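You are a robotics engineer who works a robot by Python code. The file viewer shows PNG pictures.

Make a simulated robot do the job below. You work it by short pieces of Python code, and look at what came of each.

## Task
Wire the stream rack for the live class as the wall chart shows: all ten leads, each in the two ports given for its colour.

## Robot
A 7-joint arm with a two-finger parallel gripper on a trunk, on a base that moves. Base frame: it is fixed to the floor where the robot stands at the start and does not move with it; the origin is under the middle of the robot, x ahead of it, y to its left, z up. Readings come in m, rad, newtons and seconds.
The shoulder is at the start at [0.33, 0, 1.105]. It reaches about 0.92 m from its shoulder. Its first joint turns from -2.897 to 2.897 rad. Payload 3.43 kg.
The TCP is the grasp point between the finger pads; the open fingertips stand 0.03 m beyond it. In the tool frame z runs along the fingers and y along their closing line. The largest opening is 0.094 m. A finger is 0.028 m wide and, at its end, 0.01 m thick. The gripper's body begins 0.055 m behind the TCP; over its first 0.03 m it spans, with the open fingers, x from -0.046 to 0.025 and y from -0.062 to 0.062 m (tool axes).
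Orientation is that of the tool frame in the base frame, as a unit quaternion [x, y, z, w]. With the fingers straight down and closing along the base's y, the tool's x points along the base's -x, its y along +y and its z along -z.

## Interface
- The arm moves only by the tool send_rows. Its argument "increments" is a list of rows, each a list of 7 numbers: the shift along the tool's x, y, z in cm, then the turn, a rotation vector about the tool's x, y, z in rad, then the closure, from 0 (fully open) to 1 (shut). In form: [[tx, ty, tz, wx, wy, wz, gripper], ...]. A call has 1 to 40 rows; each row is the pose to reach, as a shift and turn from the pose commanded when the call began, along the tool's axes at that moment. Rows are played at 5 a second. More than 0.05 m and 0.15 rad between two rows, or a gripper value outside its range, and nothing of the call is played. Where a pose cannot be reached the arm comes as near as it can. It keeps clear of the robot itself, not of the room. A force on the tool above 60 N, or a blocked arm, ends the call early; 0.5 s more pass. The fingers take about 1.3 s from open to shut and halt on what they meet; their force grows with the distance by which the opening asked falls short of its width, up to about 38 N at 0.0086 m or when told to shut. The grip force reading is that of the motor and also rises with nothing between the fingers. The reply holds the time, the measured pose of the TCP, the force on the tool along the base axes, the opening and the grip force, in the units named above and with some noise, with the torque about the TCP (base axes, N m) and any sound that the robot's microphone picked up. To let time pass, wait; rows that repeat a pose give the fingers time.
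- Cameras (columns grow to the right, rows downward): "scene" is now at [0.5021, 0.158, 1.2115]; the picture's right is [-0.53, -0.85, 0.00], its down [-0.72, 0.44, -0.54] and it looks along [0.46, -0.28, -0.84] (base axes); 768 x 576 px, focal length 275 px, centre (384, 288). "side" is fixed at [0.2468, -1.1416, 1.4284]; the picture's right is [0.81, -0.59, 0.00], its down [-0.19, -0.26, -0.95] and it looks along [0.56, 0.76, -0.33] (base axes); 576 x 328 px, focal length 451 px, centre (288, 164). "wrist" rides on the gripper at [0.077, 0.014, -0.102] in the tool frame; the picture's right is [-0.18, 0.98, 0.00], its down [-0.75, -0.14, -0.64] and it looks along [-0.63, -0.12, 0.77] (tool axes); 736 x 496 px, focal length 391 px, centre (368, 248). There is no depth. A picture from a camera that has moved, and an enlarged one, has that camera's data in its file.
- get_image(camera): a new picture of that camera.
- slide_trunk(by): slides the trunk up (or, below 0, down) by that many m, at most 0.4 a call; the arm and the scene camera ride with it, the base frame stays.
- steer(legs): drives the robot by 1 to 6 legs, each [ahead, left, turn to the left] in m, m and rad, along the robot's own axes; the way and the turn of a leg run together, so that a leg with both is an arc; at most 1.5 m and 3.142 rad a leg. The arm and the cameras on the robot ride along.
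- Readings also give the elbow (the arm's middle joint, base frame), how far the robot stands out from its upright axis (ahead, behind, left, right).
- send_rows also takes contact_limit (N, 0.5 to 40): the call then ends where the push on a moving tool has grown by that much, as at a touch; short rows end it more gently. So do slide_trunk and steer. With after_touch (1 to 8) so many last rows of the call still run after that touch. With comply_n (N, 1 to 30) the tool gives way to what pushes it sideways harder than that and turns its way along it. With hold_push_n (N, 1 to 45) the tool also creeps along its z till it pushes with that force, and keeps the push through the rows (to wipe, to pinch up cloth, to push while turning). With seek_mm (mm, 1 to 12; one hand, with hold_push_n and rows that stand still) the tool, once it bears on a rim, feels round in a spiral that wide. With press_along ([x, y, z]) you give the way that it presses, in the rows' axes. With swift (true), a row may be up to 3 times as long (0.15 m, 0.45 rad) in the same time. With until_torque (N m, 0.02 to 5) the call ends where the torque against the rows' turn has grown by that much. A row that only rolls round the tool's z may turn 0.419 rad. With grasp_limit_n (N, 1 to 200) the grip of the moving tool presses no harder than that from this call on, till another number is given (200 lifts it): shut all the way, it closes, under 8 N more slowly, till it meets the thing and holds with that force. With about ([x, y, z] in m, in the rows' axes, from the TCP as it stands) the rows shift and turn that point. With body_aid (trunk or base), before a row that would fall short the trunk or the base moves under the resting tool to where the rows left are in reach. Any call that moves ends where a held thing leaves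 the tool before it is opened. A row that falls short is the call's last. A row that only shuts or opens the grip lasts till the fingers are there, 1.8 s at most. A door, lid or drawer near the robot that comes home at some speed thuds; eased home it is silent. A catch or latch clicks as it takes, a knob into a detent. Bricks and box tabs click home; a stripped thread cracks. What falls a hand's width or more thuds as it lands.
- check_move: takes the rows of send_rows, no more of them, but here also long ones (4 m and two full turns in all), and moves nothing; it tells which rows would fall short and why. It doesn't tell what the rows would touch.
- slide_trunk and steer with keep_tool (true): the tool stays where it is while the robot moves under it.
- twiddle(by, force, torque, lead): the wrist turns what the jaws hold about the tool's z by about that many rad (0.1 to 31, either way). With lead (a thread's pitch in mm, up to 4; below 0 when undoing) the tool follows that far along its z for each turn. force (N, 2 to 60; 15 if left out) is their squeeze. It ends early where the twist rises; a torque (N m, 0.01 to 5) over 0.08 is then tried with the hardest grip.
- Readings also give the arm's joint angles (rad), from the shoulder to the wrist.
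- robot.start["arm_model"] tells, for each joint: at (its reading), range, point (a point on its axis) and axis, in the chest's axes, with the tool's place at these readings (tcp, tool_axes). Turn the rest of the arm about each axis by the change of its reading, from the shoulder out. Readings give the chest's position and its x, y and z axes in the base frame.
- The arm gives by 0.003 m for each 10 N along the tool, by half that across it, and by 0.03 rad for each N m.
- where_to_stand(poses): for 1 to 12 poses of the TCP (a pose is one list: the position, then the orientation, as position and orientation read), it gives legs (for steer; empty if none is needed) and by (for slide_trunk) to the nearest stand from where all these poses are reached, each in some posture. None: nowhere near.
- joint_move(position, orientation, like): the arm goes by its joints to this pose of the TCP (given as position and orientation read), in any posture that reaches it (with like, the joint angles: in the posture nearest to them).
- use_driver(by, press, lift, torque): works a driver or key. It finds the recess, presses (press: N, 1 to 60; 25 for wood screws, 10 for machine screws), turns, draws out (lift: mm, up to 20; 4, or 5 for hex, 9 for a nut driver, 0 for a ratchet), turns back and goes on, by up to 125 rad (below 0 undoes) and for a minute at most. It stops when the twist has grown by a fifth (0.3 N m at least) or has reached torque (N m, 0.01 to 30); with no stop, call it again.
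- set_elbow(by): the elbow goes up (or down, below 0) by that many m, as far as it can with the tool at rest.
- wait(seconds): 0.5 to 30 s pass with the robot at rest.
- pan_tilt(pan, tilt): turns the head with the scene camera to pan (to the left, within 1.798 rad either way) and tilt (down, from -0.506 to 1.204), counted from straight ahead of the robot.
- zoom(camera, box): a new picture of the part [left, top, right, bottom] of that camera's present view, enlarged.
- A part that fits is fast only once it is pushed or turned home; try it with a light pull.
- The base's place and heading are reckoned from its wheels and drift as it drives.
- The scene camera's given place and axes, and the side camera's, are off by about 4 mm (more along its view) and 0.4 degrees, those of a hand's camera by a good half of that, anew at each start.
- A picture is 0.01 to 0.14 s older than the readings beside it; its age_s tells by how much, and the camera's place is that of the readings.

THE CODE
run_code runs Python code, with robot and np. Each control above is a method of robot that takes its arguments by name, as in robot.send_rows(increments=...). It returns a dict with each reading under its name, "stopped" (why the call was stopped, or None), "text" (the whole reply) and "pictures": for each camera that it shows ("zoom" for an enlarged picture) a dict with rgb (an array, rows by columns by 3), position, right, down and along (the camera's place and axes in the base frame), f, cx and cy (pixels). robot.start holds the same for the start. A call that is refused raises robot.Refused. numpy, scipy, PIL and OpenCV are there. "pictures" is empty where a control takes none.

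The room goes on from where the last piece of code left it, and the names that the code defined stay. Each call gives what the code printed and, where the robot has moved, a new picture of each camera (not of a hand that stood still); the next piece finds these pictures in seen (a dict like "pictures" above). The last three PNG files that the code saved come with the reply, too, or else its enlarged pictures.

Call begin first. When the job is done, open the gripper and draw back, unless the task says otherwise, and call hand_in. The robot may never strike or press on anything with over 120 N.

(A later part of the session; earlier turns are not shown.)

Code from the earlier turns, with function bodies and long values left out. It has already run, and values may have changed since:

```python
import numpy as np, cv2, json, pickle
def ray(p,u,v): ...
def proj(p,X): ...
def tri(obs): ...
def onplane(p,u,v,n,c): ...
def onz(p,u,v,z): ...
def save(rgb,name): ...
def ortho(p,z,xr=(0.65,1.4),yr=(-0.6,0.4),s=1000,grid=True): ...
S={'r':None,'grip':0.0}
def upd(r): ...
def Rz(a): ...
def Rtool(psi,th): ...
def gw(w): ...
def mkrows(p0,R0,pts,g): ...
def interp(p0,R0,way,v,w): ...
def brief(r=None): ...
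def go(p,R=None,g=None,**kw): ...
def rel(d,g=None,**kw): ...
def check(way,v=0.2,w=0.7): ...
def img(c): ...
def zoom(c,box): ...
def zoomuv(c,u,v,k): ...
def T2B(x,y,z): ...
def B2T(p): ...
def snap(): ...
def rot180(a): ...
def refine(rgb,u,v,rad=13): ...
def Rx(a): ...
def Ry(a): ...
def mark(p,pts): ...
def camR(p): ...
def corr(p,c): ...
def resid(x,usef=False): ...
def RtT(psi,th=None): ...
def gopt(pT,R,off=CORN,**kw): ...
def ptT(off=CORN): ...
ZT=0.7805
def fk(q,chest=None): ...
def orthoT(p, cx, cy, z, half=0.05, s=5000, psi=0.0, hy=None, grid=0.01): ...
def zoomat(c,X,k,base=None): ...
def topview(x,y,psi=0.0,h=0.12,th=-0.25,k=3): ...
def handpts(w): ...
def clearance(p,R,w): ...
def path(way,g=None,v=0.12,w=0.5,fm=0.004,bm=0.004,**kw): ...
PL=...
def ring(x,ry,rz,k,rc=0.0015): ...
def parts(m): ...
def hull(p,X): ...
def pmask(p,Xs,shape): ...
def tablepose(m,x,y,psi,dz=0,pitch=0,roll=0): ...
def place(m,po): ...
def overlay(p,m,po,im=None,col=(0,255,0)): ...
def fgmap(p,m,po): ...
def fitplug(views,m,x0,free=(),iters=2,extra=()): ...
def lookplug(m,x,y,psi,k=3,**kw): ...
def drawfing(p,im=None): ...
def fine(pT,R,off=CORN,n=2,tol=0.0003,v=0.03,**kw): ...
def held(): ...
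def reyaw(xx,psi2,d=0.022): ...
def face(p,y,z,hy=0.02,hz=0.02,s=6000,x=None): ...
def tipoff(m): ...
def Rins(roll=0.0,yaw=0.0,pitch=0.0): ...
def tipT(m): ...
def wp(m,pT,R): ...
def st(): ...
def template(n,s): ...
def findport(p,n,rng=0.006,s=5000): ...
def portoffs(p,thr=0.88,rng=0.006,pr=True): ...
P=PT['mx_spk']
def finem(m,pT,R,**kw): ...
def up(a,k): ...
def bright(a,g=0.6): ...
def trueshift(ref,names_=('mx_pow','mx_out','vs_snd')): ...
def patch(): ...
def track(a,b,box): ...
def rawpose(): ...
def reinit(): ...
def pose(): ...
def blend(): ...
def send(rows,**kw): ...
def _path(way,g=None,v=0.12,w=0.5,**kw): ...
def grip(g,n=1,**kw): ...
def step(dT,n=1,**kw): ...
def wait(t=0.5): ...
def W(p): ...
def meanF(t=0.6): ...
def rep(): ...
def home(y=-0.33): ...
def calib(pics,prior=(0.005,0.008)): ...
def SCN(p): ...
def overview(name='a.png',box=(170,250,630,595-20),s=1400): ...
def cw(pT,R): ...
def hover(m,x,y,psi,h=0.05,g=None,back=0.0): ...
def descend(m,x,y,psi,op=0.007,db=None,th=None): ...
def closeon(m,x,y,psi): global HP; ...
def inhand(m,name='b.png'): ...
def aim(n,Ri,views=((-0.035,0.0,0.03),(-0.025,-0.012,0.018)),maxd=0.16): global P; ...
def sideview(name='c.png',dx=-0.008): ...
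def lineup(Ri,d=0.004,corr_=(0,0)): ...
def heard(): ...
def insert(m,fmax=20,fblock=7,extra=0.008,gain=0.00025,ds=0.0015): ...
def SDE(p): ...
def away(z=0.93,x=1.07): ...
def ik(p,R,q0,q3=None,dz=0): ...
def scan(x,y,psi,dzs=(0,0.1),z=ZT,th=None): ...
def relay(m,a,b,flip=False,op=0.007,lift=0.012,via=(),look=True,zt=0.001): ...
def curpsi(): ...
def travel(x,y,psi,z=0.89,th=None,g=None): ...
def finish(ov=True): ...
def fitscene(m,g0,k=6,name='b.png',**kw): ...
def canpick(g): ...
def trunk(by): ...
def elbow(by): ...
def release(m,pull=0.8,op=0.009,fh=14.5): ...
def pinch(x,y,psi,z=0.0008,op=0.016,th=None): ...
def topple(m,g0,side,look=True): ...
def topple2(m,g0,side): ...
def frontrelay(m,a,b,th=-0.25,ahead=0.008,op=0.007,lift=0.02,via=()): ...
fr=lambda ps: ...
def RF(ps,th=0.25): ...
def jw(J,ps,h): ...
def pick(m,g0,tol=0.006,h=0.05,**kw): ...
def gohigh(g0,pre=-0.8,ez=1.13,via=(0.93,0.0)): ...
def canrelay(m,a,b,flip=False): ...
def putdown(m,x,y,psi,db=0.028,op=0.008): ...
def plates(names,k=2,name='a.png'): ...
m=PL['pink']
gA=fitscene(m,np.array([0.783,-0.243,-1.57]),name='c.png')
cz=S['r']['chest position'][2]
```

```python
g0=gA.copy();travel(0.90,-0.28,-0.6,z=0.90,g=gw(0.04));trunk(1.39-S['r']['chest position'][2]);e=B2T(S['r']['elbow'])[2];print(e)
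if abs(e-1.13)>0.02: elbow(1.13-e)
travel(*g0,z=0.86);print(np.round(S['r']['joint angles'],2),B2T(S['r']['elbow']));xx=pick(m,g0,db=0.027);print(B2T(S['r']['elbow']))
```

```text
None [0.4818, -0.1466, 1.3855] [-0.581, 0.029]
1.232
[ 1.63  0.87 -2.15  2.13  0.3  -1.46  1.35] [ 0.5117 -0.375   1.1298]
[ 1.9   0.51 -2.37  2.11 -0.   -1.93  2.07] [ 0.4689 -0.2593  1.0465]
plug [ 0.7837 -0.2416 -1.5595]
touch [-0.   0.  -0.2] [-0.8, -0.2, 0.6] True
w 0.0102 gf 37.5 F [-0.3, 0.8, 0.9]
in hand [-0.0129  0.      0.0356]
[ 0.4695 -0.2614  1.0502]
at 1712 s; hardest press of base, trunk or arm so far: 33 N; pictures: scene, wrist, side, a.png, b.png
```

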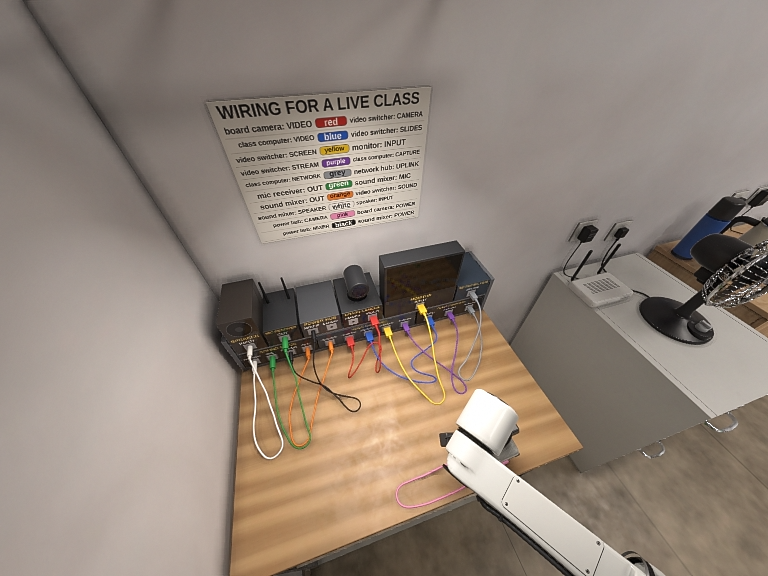

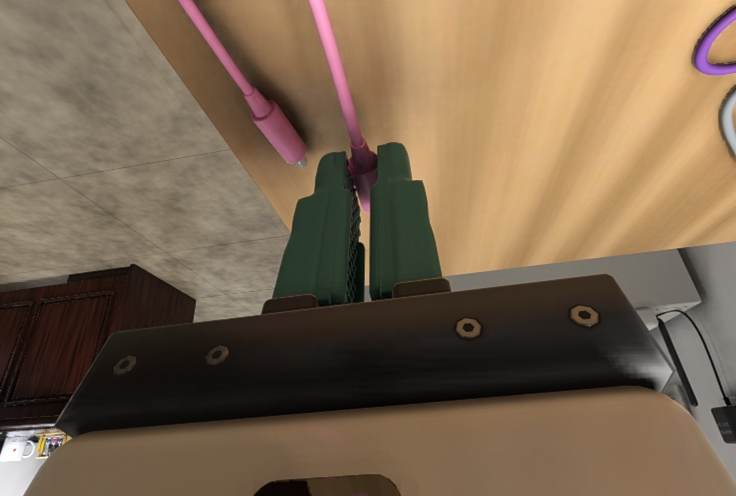

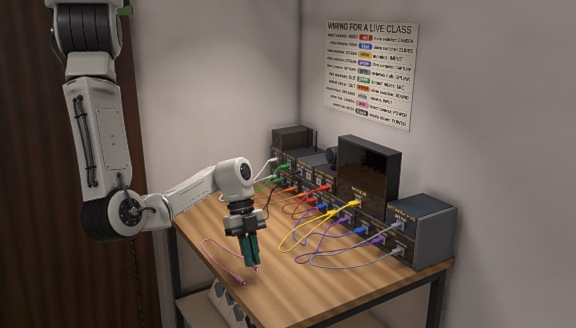

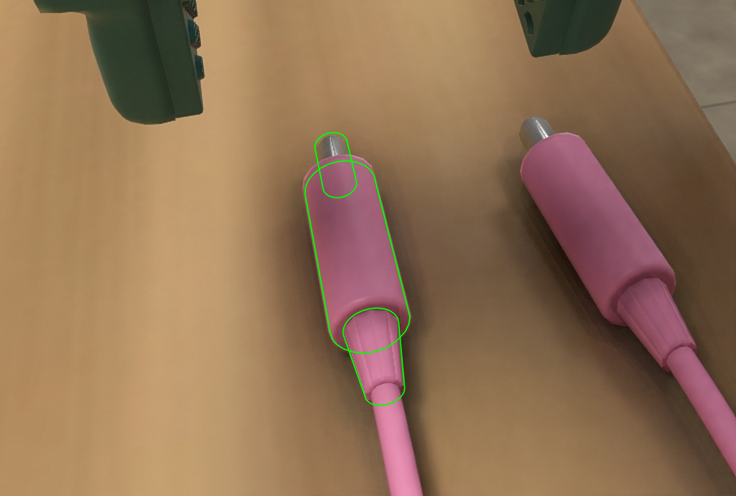

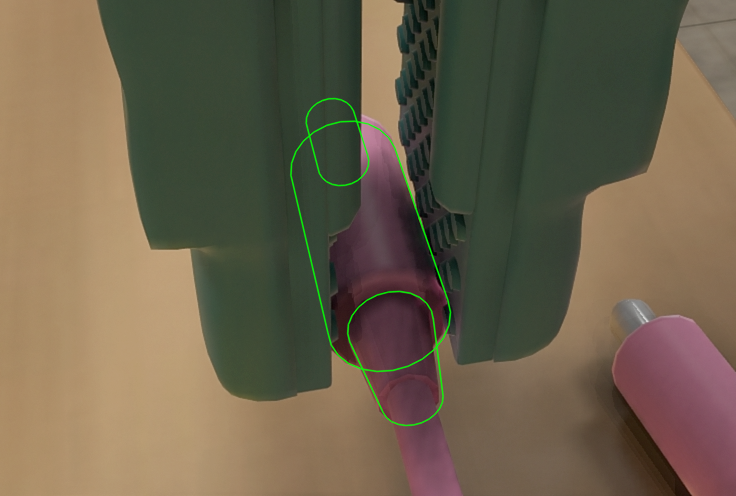

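```python
Ri=Rins(0);port='ph_cam'
way=[wp(m,[0.84,-0.25,0.85],Rins(0,-1.3)),wp(m,[0.95,-0.17,0.885],Rins(0,-0.8))]
c=check(way);assert 'every' in c,c
path(way,v=0.07);wait();print(np.round(S['r']['joint angles'],2),B2T(S['r']['elbow']))
elbow(1.2-B2T(S['r']['elbow'])[2])
way=[wp(m,[1.02,-0.03,0.92],Rins(0,-0.3))];c=check(way);assert 'every' in c,c
path(way,v=0.07);trunk(1.24-S['r']['chest position'][2]);print(np.round(S['r']['joint angles'],2),B2T(S['r']['elbow']))
```

```text
[ 1.25  0.55 -1.91  1.93  0.11 -1.71  1.55] [ 0.5872 -0.2665  1.0617]
[ 1.02  1.11 -2.2   2.01  0.5  -1.49  2.14] [ 0.6917 -0.3592  1.1982]
filter reset [-0.0049 -0.0027 -0.0033]
None [0.4825, -0.1488, 1.2422] [-0.436, 0.174]
[ 0.74  1.39 -1.86  2.17  0.87 -1.54  1.83] [ 0.788  -0.3204  1.1631]
at 1724 s; hardest press of base, trunk or arm so far: 33 N; pictures: scene, wrist, side
```

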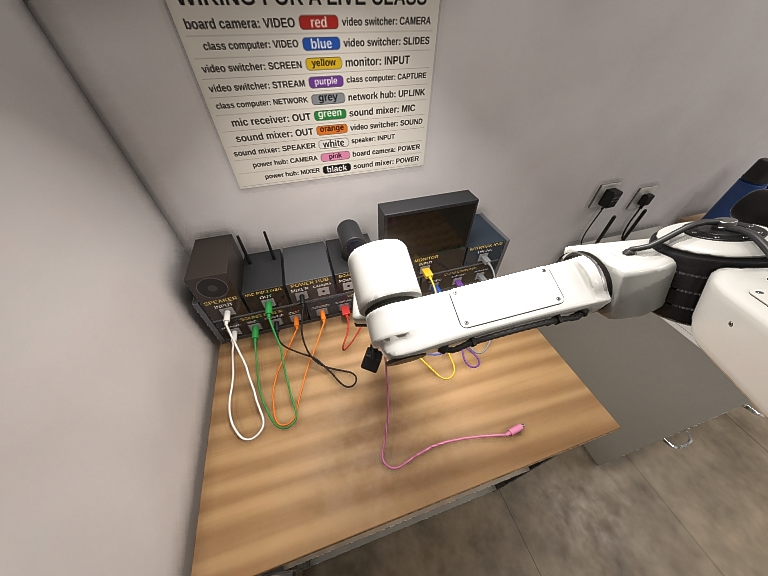

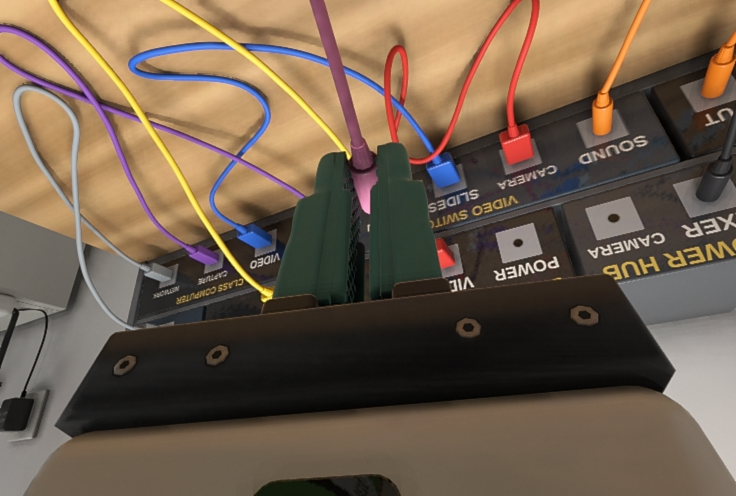

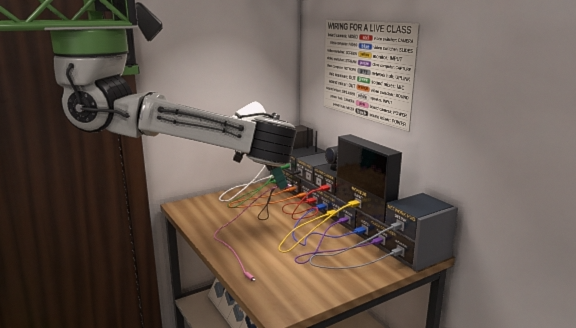

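```python
way=[wp(m,[1.07,0.04,0.93],Rins(0,-0.1)),wp(m,[1.10,0.076,0.925],Ri)];c=check(way);assert 'every' in c,c
path(way,v=0.07);aim(port,Ri,views=((-0.035,0.0,0.03),(-0.025,-0.004,0.018)));lineup(Ri,0.005,(0.0003,0.0012));sideview();inhand(m);plates(['ph_cam','ph_mix','bc_pow','vs_snd','vs_cam']);print(B2T(S['r']['elbow']))
```

```text
{}
{'bc_pow': (-2.6, -0.3)}
port offset [-2.6 -0.3]
F0 [ 0.0135 -0.0389 -0.21  ]
[ 0.8456 -0.2034  1.1588]
at 1736 s; hardest press of base, trunk or arm so far: 33 N; pictures: scene, wrist, side, c.png, b.png, a.png
```

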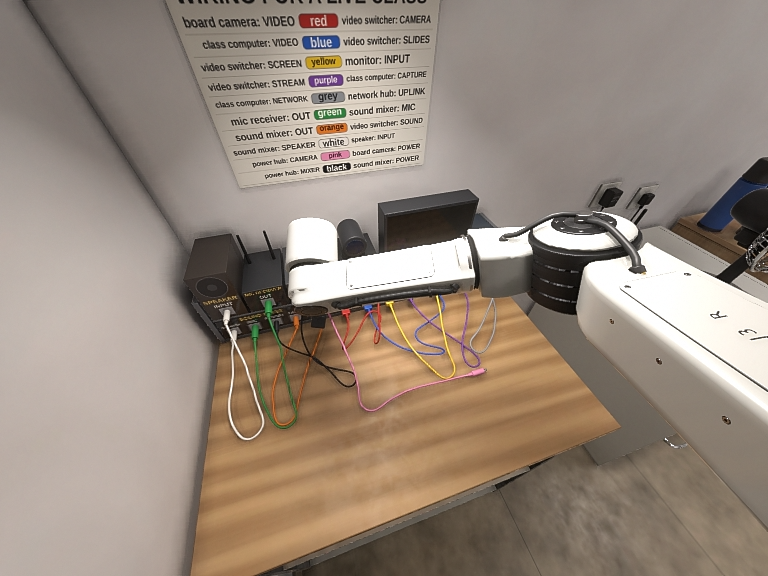

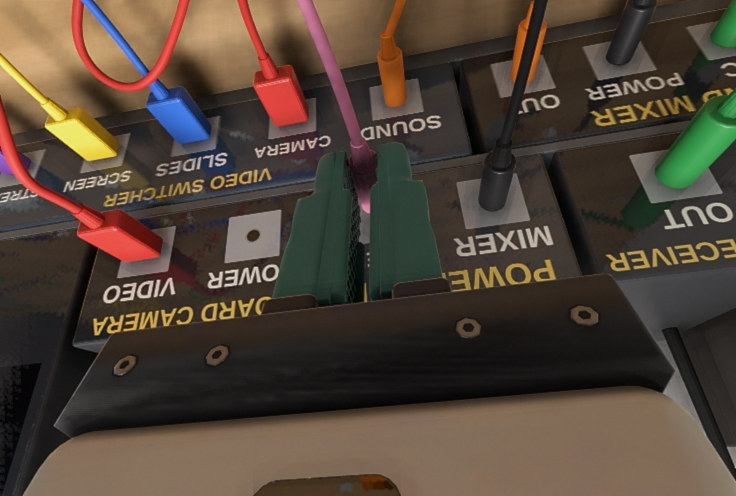

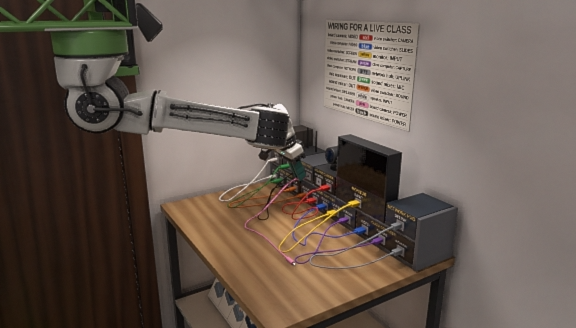

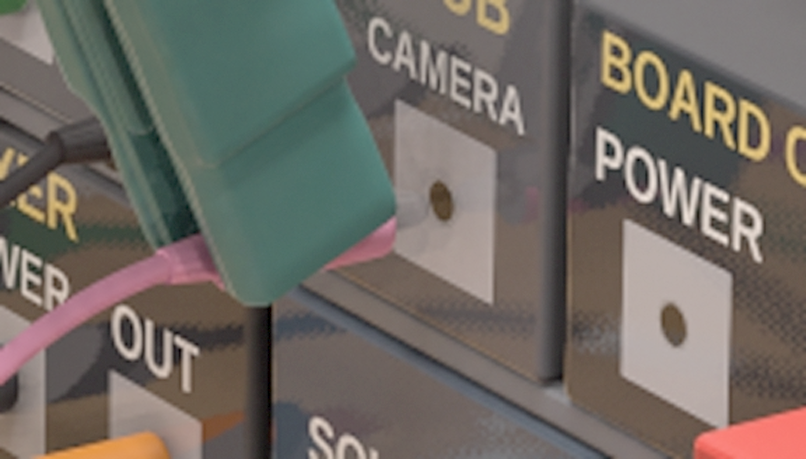

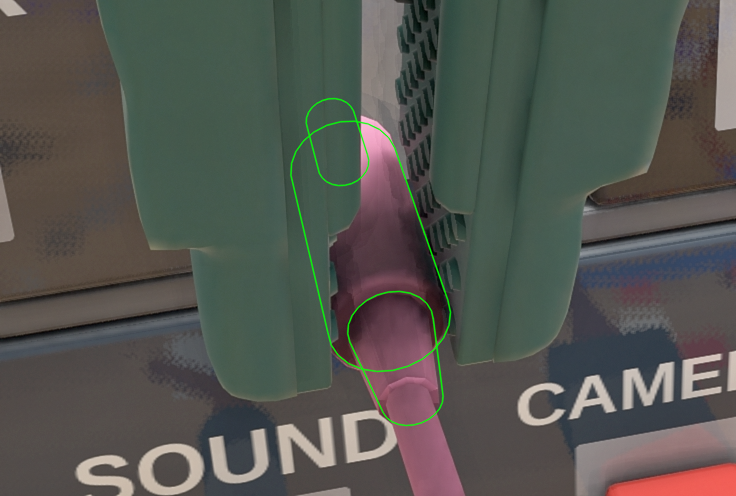

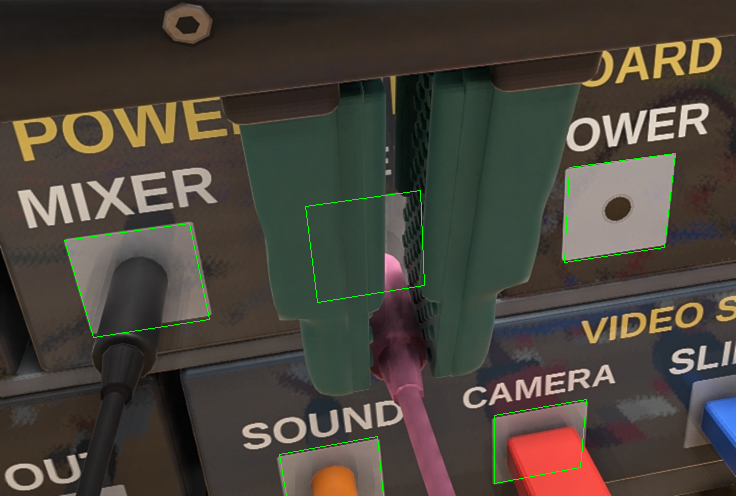

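```python
step([0,0,0.0009],2);wait();print(finish())
```

```text
[-3.5  0.3  2.1] [0.  0.1 0. ] 
[-2.   0.3  2.1] [-0.2 -0.2 -0.1] 
[-0.5  0.3  2.1] [-1.8  1.3  0.8] 
[1.  0.6 2.3] [-2.9  1.4 -0.3] 
[2.5 1.  2.3] [-4.6  0.1 -0.5] 
[4.  1.  2.3] [-7.   1.5 -0.1] 
[5.5 1.3 2.3] [-8.9  0.8  0.5] 
[7.  1.5 2.3] [-11.2  -0.3   0.5] 
[8.5 1.5 2.3] [-9.1 -0.9  0.2] 
[10.   1.5  2.3] [-9.1 -0.8  0.6] heard: snap
snap
home [11.   1.5  2.3] [-11.5  -0.9   1.4] []
home [12.   1.5  2.3] [-14.   -0.9   1.8] []
home [13.   1.5  2.3] [-17.2  -1.2   4.2] []
pull [ 1.8  0.1 -1.6] at [6.  1.5 2.3] []
True
at 1768 s; hardest press of base, trunk or arm so far: 33 N; pictures: scene, wrist, side, c.png, a.png
```

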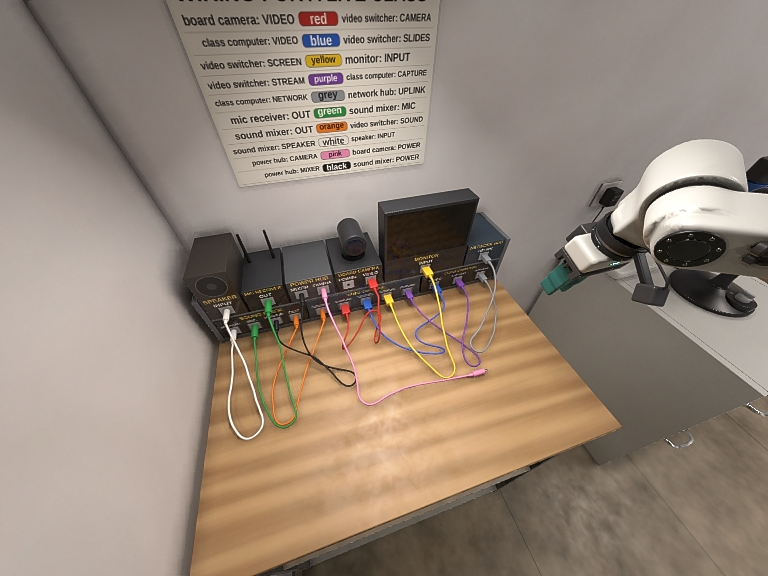

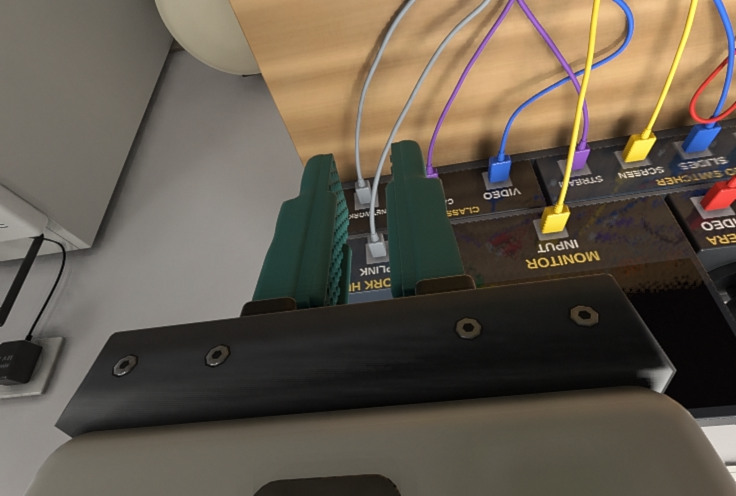

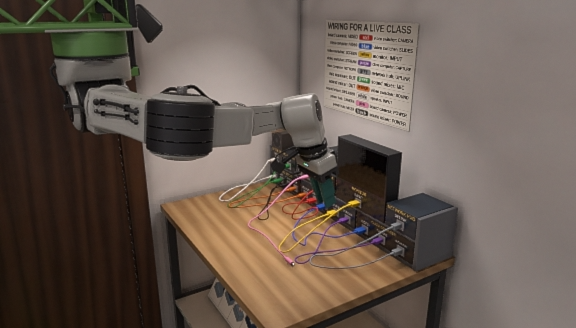

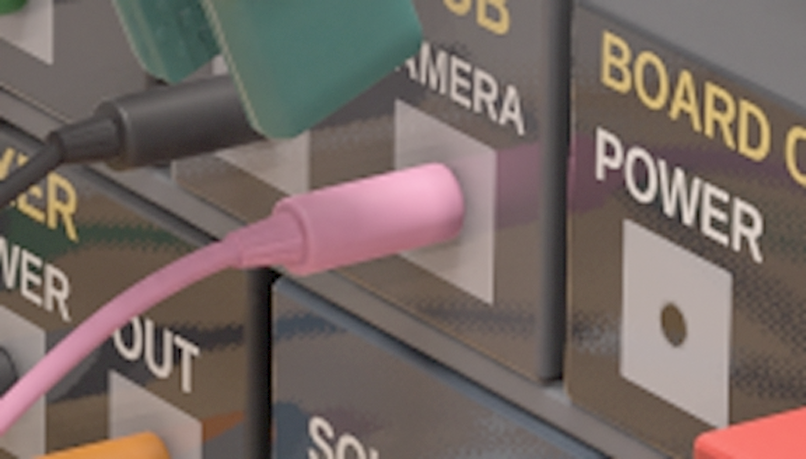

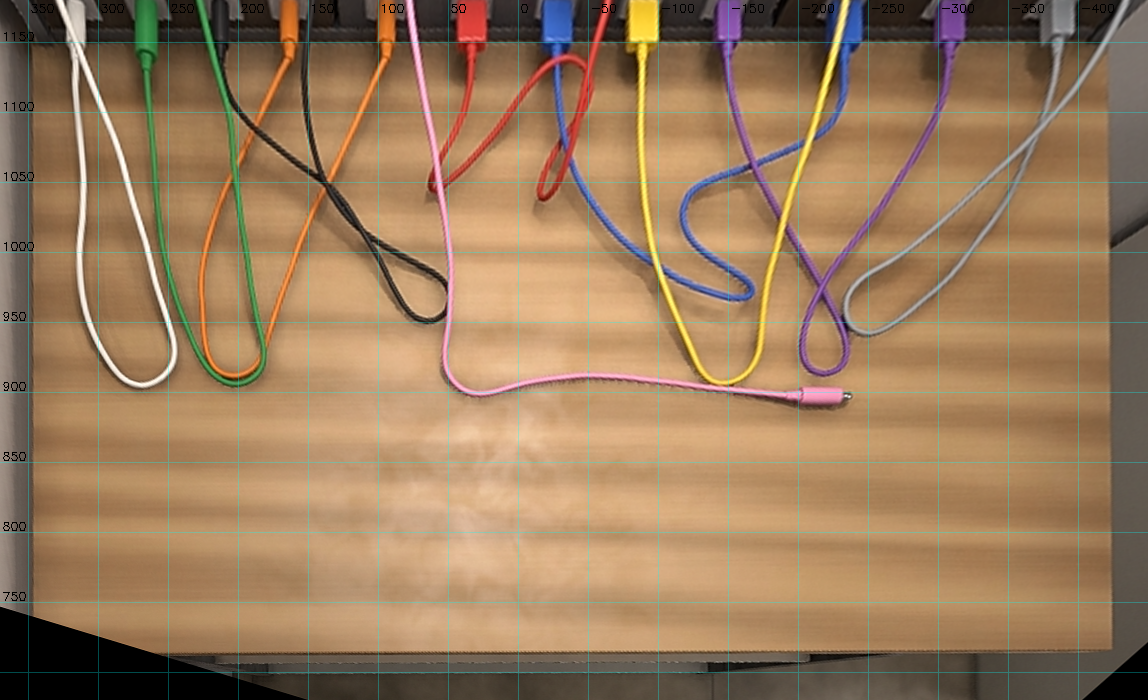

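```python
g0=fitscene(m,np.array([0.898,-0.23,-1.58]),name='c.png')
z=zoom('side',(260,230,330,270));save(bright(z['rgb'],0.8),'a.png')
z=SCN(zoomat('scene',T2B(0.90,-0.19,ZT+0.005),6));save(orthoT(z,0.905,-0.19,ZT+0.003,0.04,6000,hy=0.07),'b.png')
```

```text
scene fit [ 0.8967 -0.2287 -1.5817]
at 1768 s; hardest press of base, trunk or arm so far: 33 N; pictures: c.png, a.png, b.png
```

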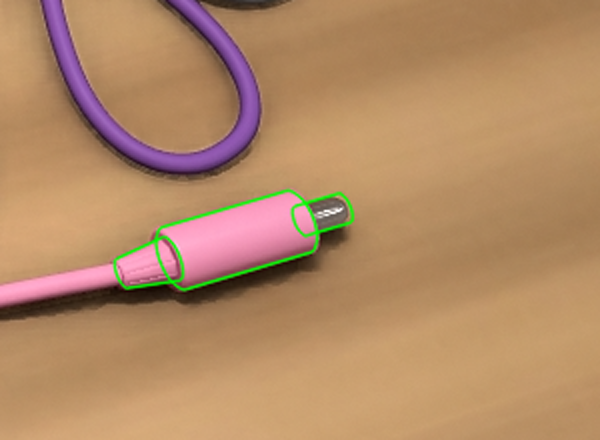

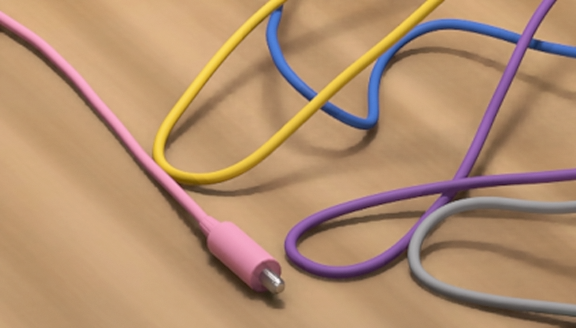

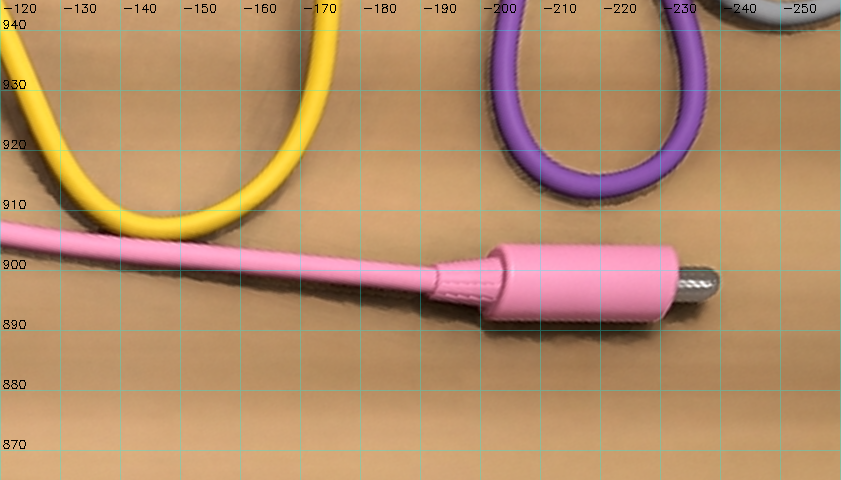

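```python
travel(0.93,-0.15,-0.3,z=0.92,g=gw(0.016));trunk(1.39-S['r']['chest position'][2]);e=B2T(S['r']['elbow'])[2];print(e)
if abs(e-1.14)>0.02: elbow(1.14-e)
R=RtT(-1.55);c=check([cw([0.912,-0.04,ZT+0.06],R),cw([0.912,-0.055,ZT],R),cw([0.85,-0.04,ZT],R)]);assert 'every' in c,c
gopt([0.912,-0.04,ZT+0.06],R);wait()
z=zoomat('wrist',T2B(0.912,-0.07,ZT),1.6);save(bright(orthoT(z,0.91,-0.07,ZT+0.002,0.05,5000,hy=0.07),0.9),'b.png');print(np.round(S['r']['joint angles'],2),B2T(S['r']['elbow']))
```

```text
None [0.4817, -0.1482, 1.3886] [-0.586, 0.024]
1.2294
[ 1.33  0.89 -2.15  2.17  0.32 -1.49  1.38] [ 0.592  -0.3601  1.1403]
[ 0.65  0.44 -1.5   1.62  0.17 -1.95  2.38] [ 0.643  -0.1668  1.0572]
at 1778 s; hardest press of base, trunk or arm so far: 33 N; pictures: scene, wrist, side, b.png
```

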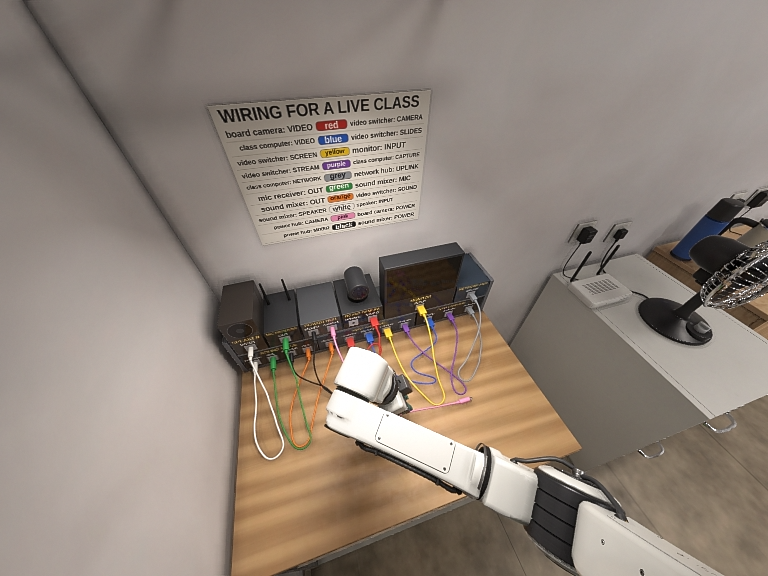

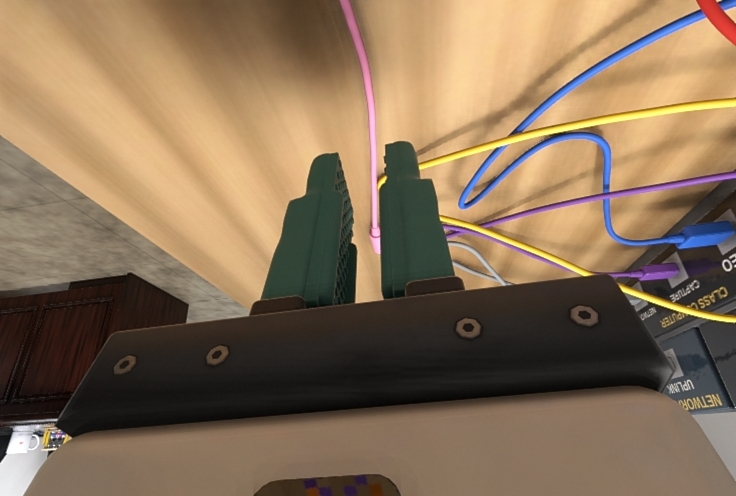

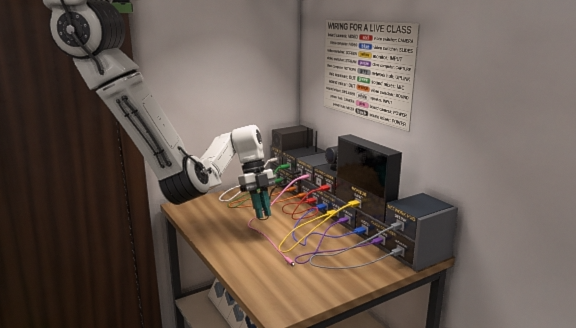

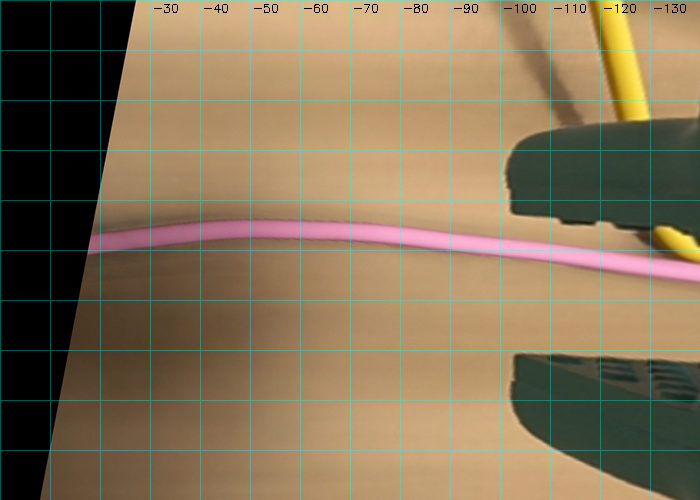

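```python
R=pinch(0.9142,-0.062,-1.58)
way=[cw([0.9142,-0.062,ZT+0.003],R),cw([0.88,-0.057,ZT+0.003],RtT(-1.62)),cw([0.85,-0.04,ZT+0.003],RtT(-1.62))]
c=check(way);print(c)
if 'every' in c: path(way,v=0.04,fm=-1)
q=ptT();R=RtT(curpsi());gopt([q[0],q[1],ZT+0.002],R,v=0.02,contact_limit=2,fm=-1);grip(gw(0.02),2)
gopt([q[0],q[1],ZT+0.05],R,fm=-1);wait();z=zoom('side',(230,220,340,282));save(bright(z['rgb'],0.8),'b.png')
z=SCN(zoomat('scene',T2B(0.87,-0.19,ZT+0.005),6));save(orthoT(z,0.875,-0.19,ZT+0.006,0.06,5000,hy=0.08),'c.png');print(np.round(S['r']['joint angles'],2),B2T(S['r']['elbow']))
```

```text
down 0.000982445889317285 False
w 0.0021
every row is in reach
[ 0.92  0.25 -1.68  1.73 -0.04 -1.99  2.35] [ 0.5772 -0.1497  1.0273]
at 1789 s; hardest press of base, trunk or arm so far: 33 N; pictures: scene, wrist, side, a.png, b.png, c.png
```

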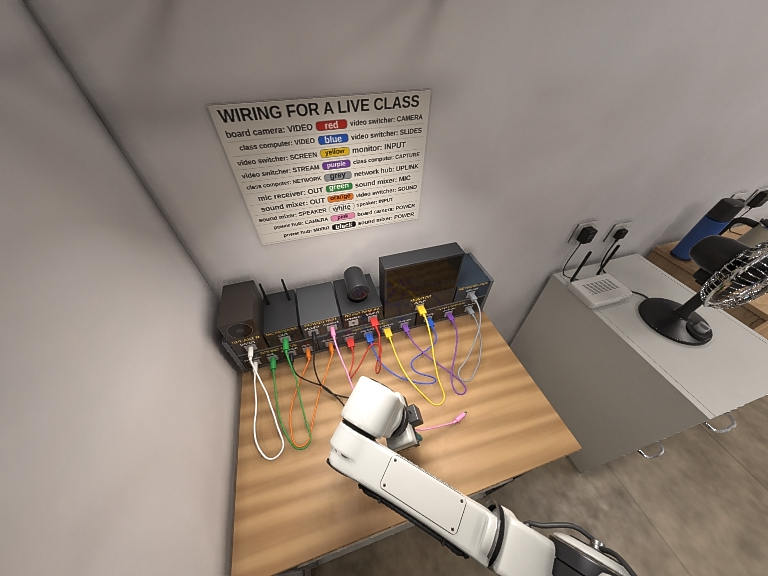

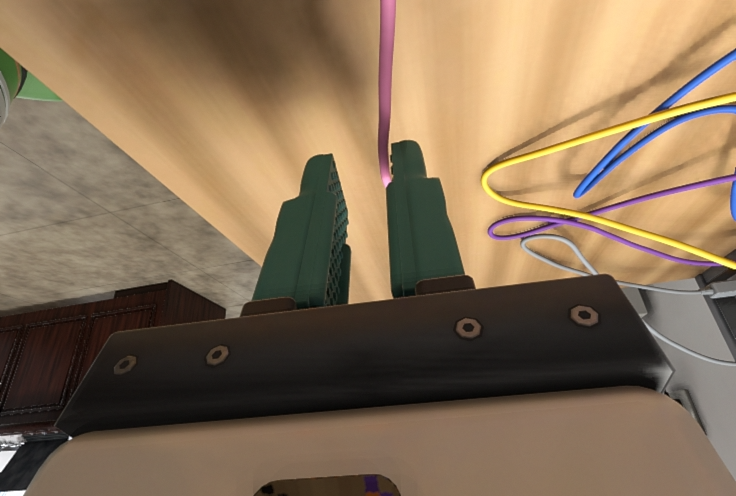

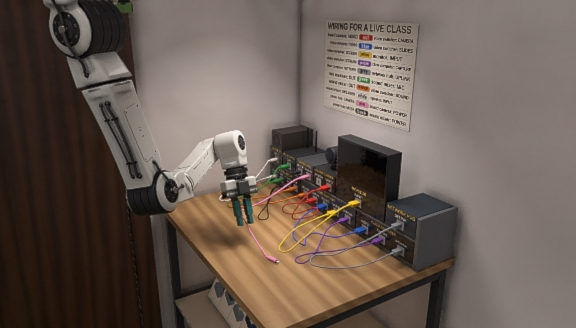

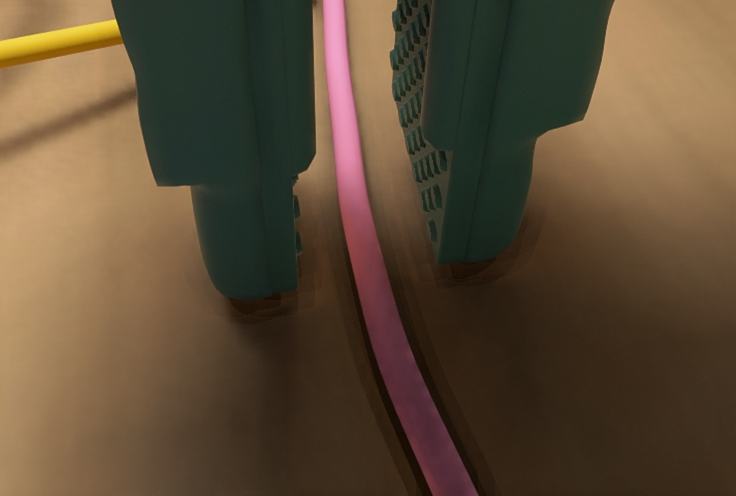

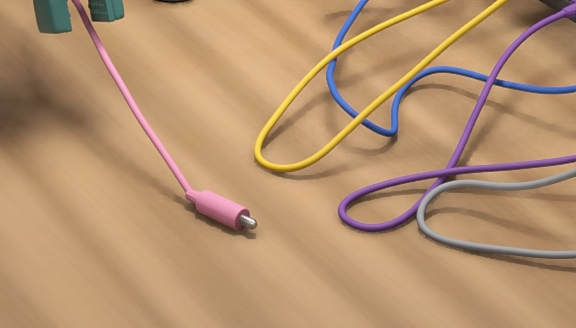

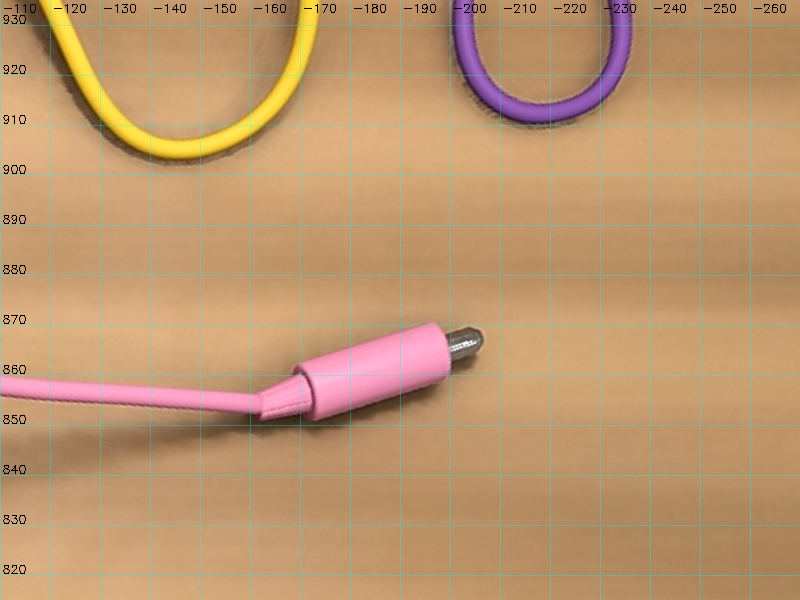

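```python
grip(gw(0.05),2);wait();z=zoom('side',(210,190,320,252));save(bright(z['rgb'],0.8),'a.png')
way=[cw([0.87,-0.07,0.88],RtT(-1.3,0.3))];c=check(way);print(c)
if 'every' in c: path(way,v=0.05)
wait();z=zoom('side',(210,190,340,264));save(bright(z['rgb'],0.8),'b.png')
```

```text
every row is in reach
at 1795 s; hardest press of base, trunk or arm so far: 33 N; pictures: scene, wrist, side, a.png, b.png
```

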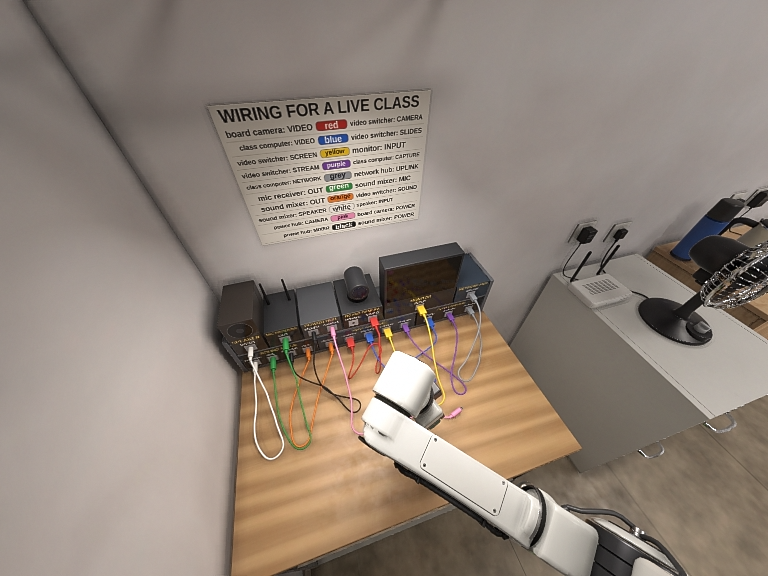

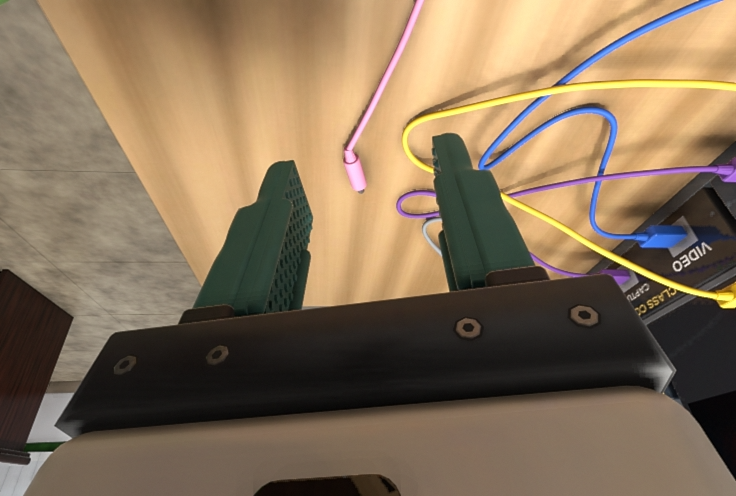

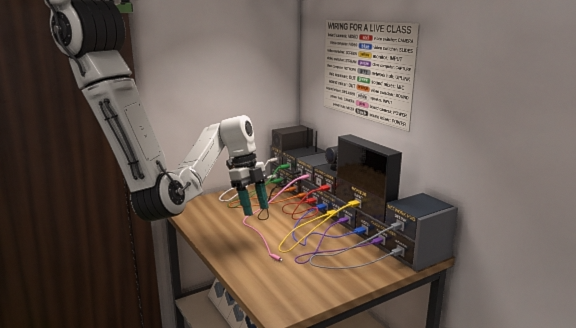

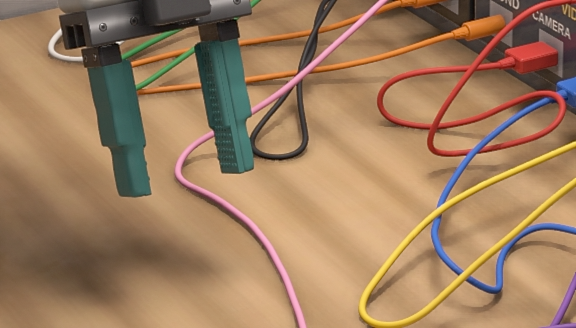

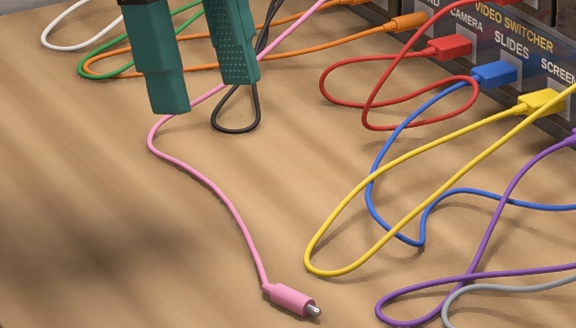

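```python
z=W(img('wrist'));save(orthoT(z,0.87,-0.18,ZT+0.006,0.05,5000,hy=0.06),'b.png')
g0=fitscene(m,np.array([0.873,-0.193,-1.1]),name='c.png');print(np.round(S['r']['joint angles'],2),B2T(S['r']['elbow']))
```

```text
scene fit [ 0.8714 -0.193  -1.4187]
[ 1.15  0.35 -1.83  1.95  0.07 -1.97  2.01] [ 0.5762 -0.1987  1.0428]
at 1797 s; hardest press of base, trunk or arm so far: 33 N; pictures: b.png, c.png
```

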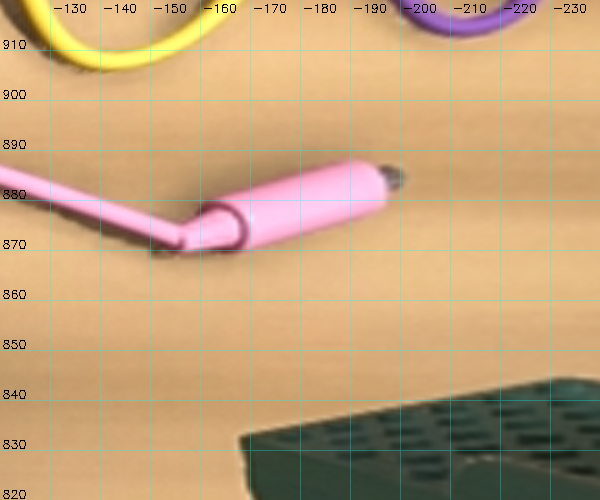

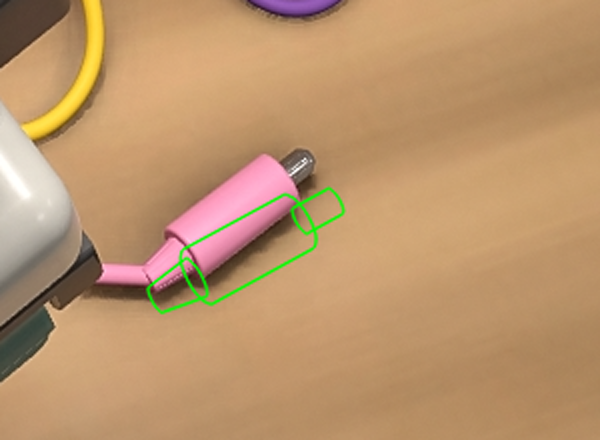

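```python
g0=fitscene(m,np.array([0.882,-0.191,-1.28]),name='c.png')
travel(*g0,z=0.87,g=gw(0.035));elbow(1.11-B2T(S['r']['elbow'])[2]);xx=pick(m,g0,db=0.027,op=0.006);print(B2T(S['r']['elbow']))
```

```text
scene fit [ 0.8809 -0.1926 -1.2869]
[ 1.26  0.75 -2.11  2.    0.32 -1.82  2.24] [ 0.6002 -0.3211  1.1058]
plug [ 0.8839 -0.1918 -1.288 ]
touch [-0.   0.  -0.4] [0.3, 0.6, 1.9] True
w 0.0105 gf 38.1 F [0.3, -0.9, 0.2]
in hand [-0.0129  0.      0.0356]
[ 0.6039 -0.3048  1.0947]
at 1812 s; hardest press of base, trunk or arm so far: 33 N; pictures: scene, wrist, side, c.png, a.png, b.png
```

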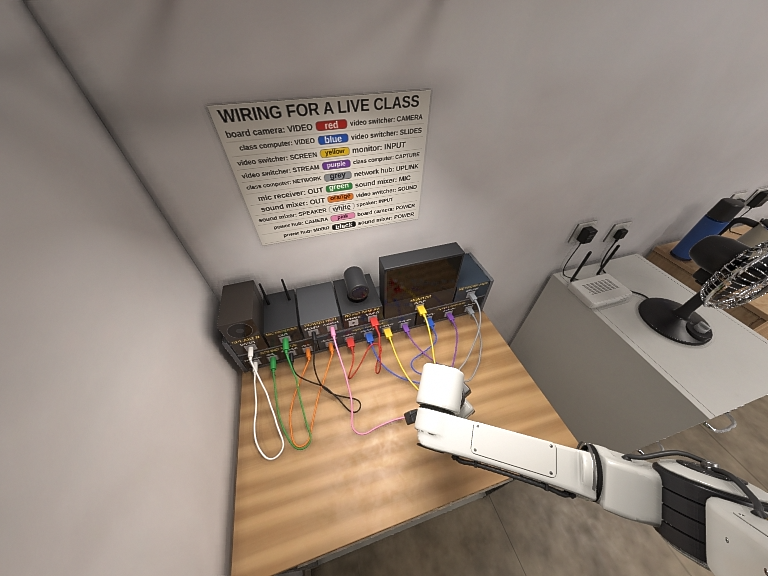

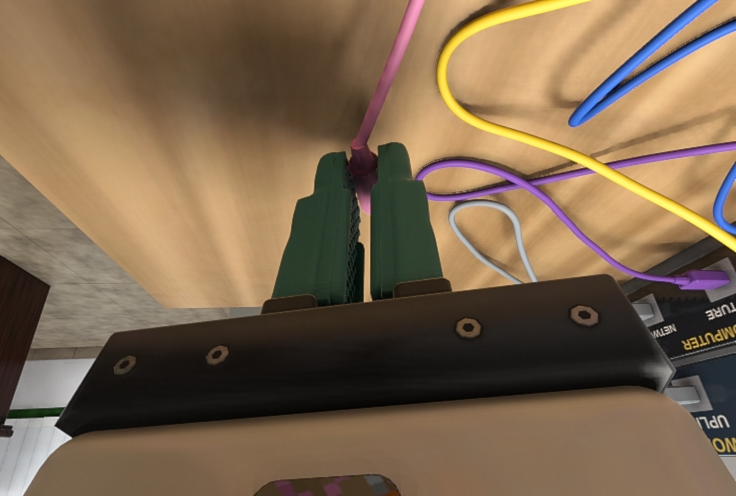

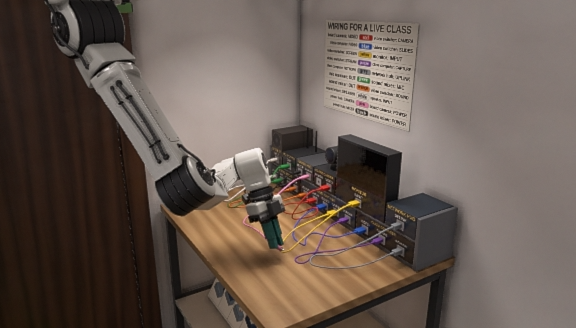

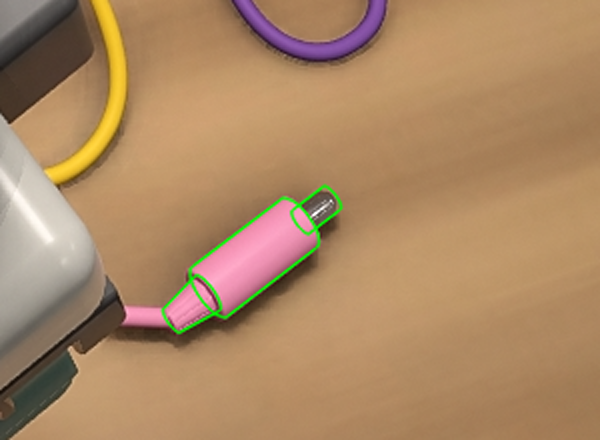

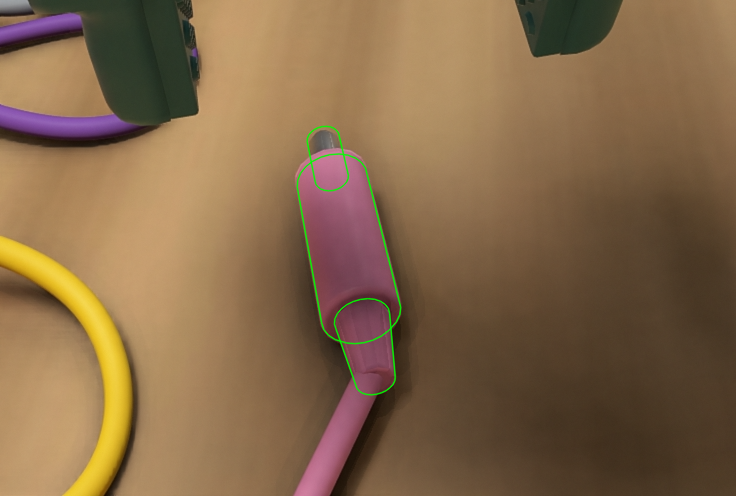

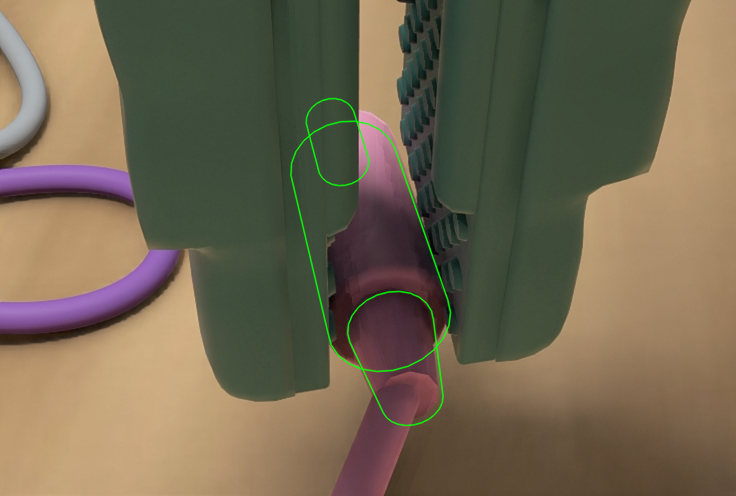

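```python
Ri=Rins(0);port='bc_pow'
zs=SCN(zoomat('scene',T2B(1.17,-0.01,0.99),6));zd=SDE(zoomat('side',T2B(1.17,-0.01,0.99),6));save(bright(zs['rgb'],0.6),'a.png');save(bright(zd['rgb'],0.6),'b.png')
way=[wp(m,[0.90,-0.18,0.87],Rins(0,-1.2)),wp(m,[0.98,-0.12,0.915],Rins(0,-0.7))]
c=check(way);assert 'every' in c,c
path(way,v=0.07);wait();elbow(1.2-B2T(S['r']['elbow'])[2])
way=[wp(m,[1.04,-0.04,0.93],Rins(0,-0.25))];c=check(way);assert 'every' in c,c
path(way,v=0.07);trunk(1.24-S['r']['chest position'][2]);print(np.round(S['r']['joint angles'],2),B2T(S['r']['elbow']))
```

```text
[ 0.91  1.06 -2.06  1.98  0.53 -1.56  2.02] [ 0.7144 -0.3277  1.1944]
None [0.4821, -0.1484, 1.2415] [-0.435, 0.175]
[ 0.75  1.36 -1.79  2.12  0.88 -1.54  1.69] [ 0.7843 -0.3169  1.1553]
at 1822 s; hardest press of base, trunk or arm so far: 33 N; pictures: scene, wrist, side, a.png, b.png
```

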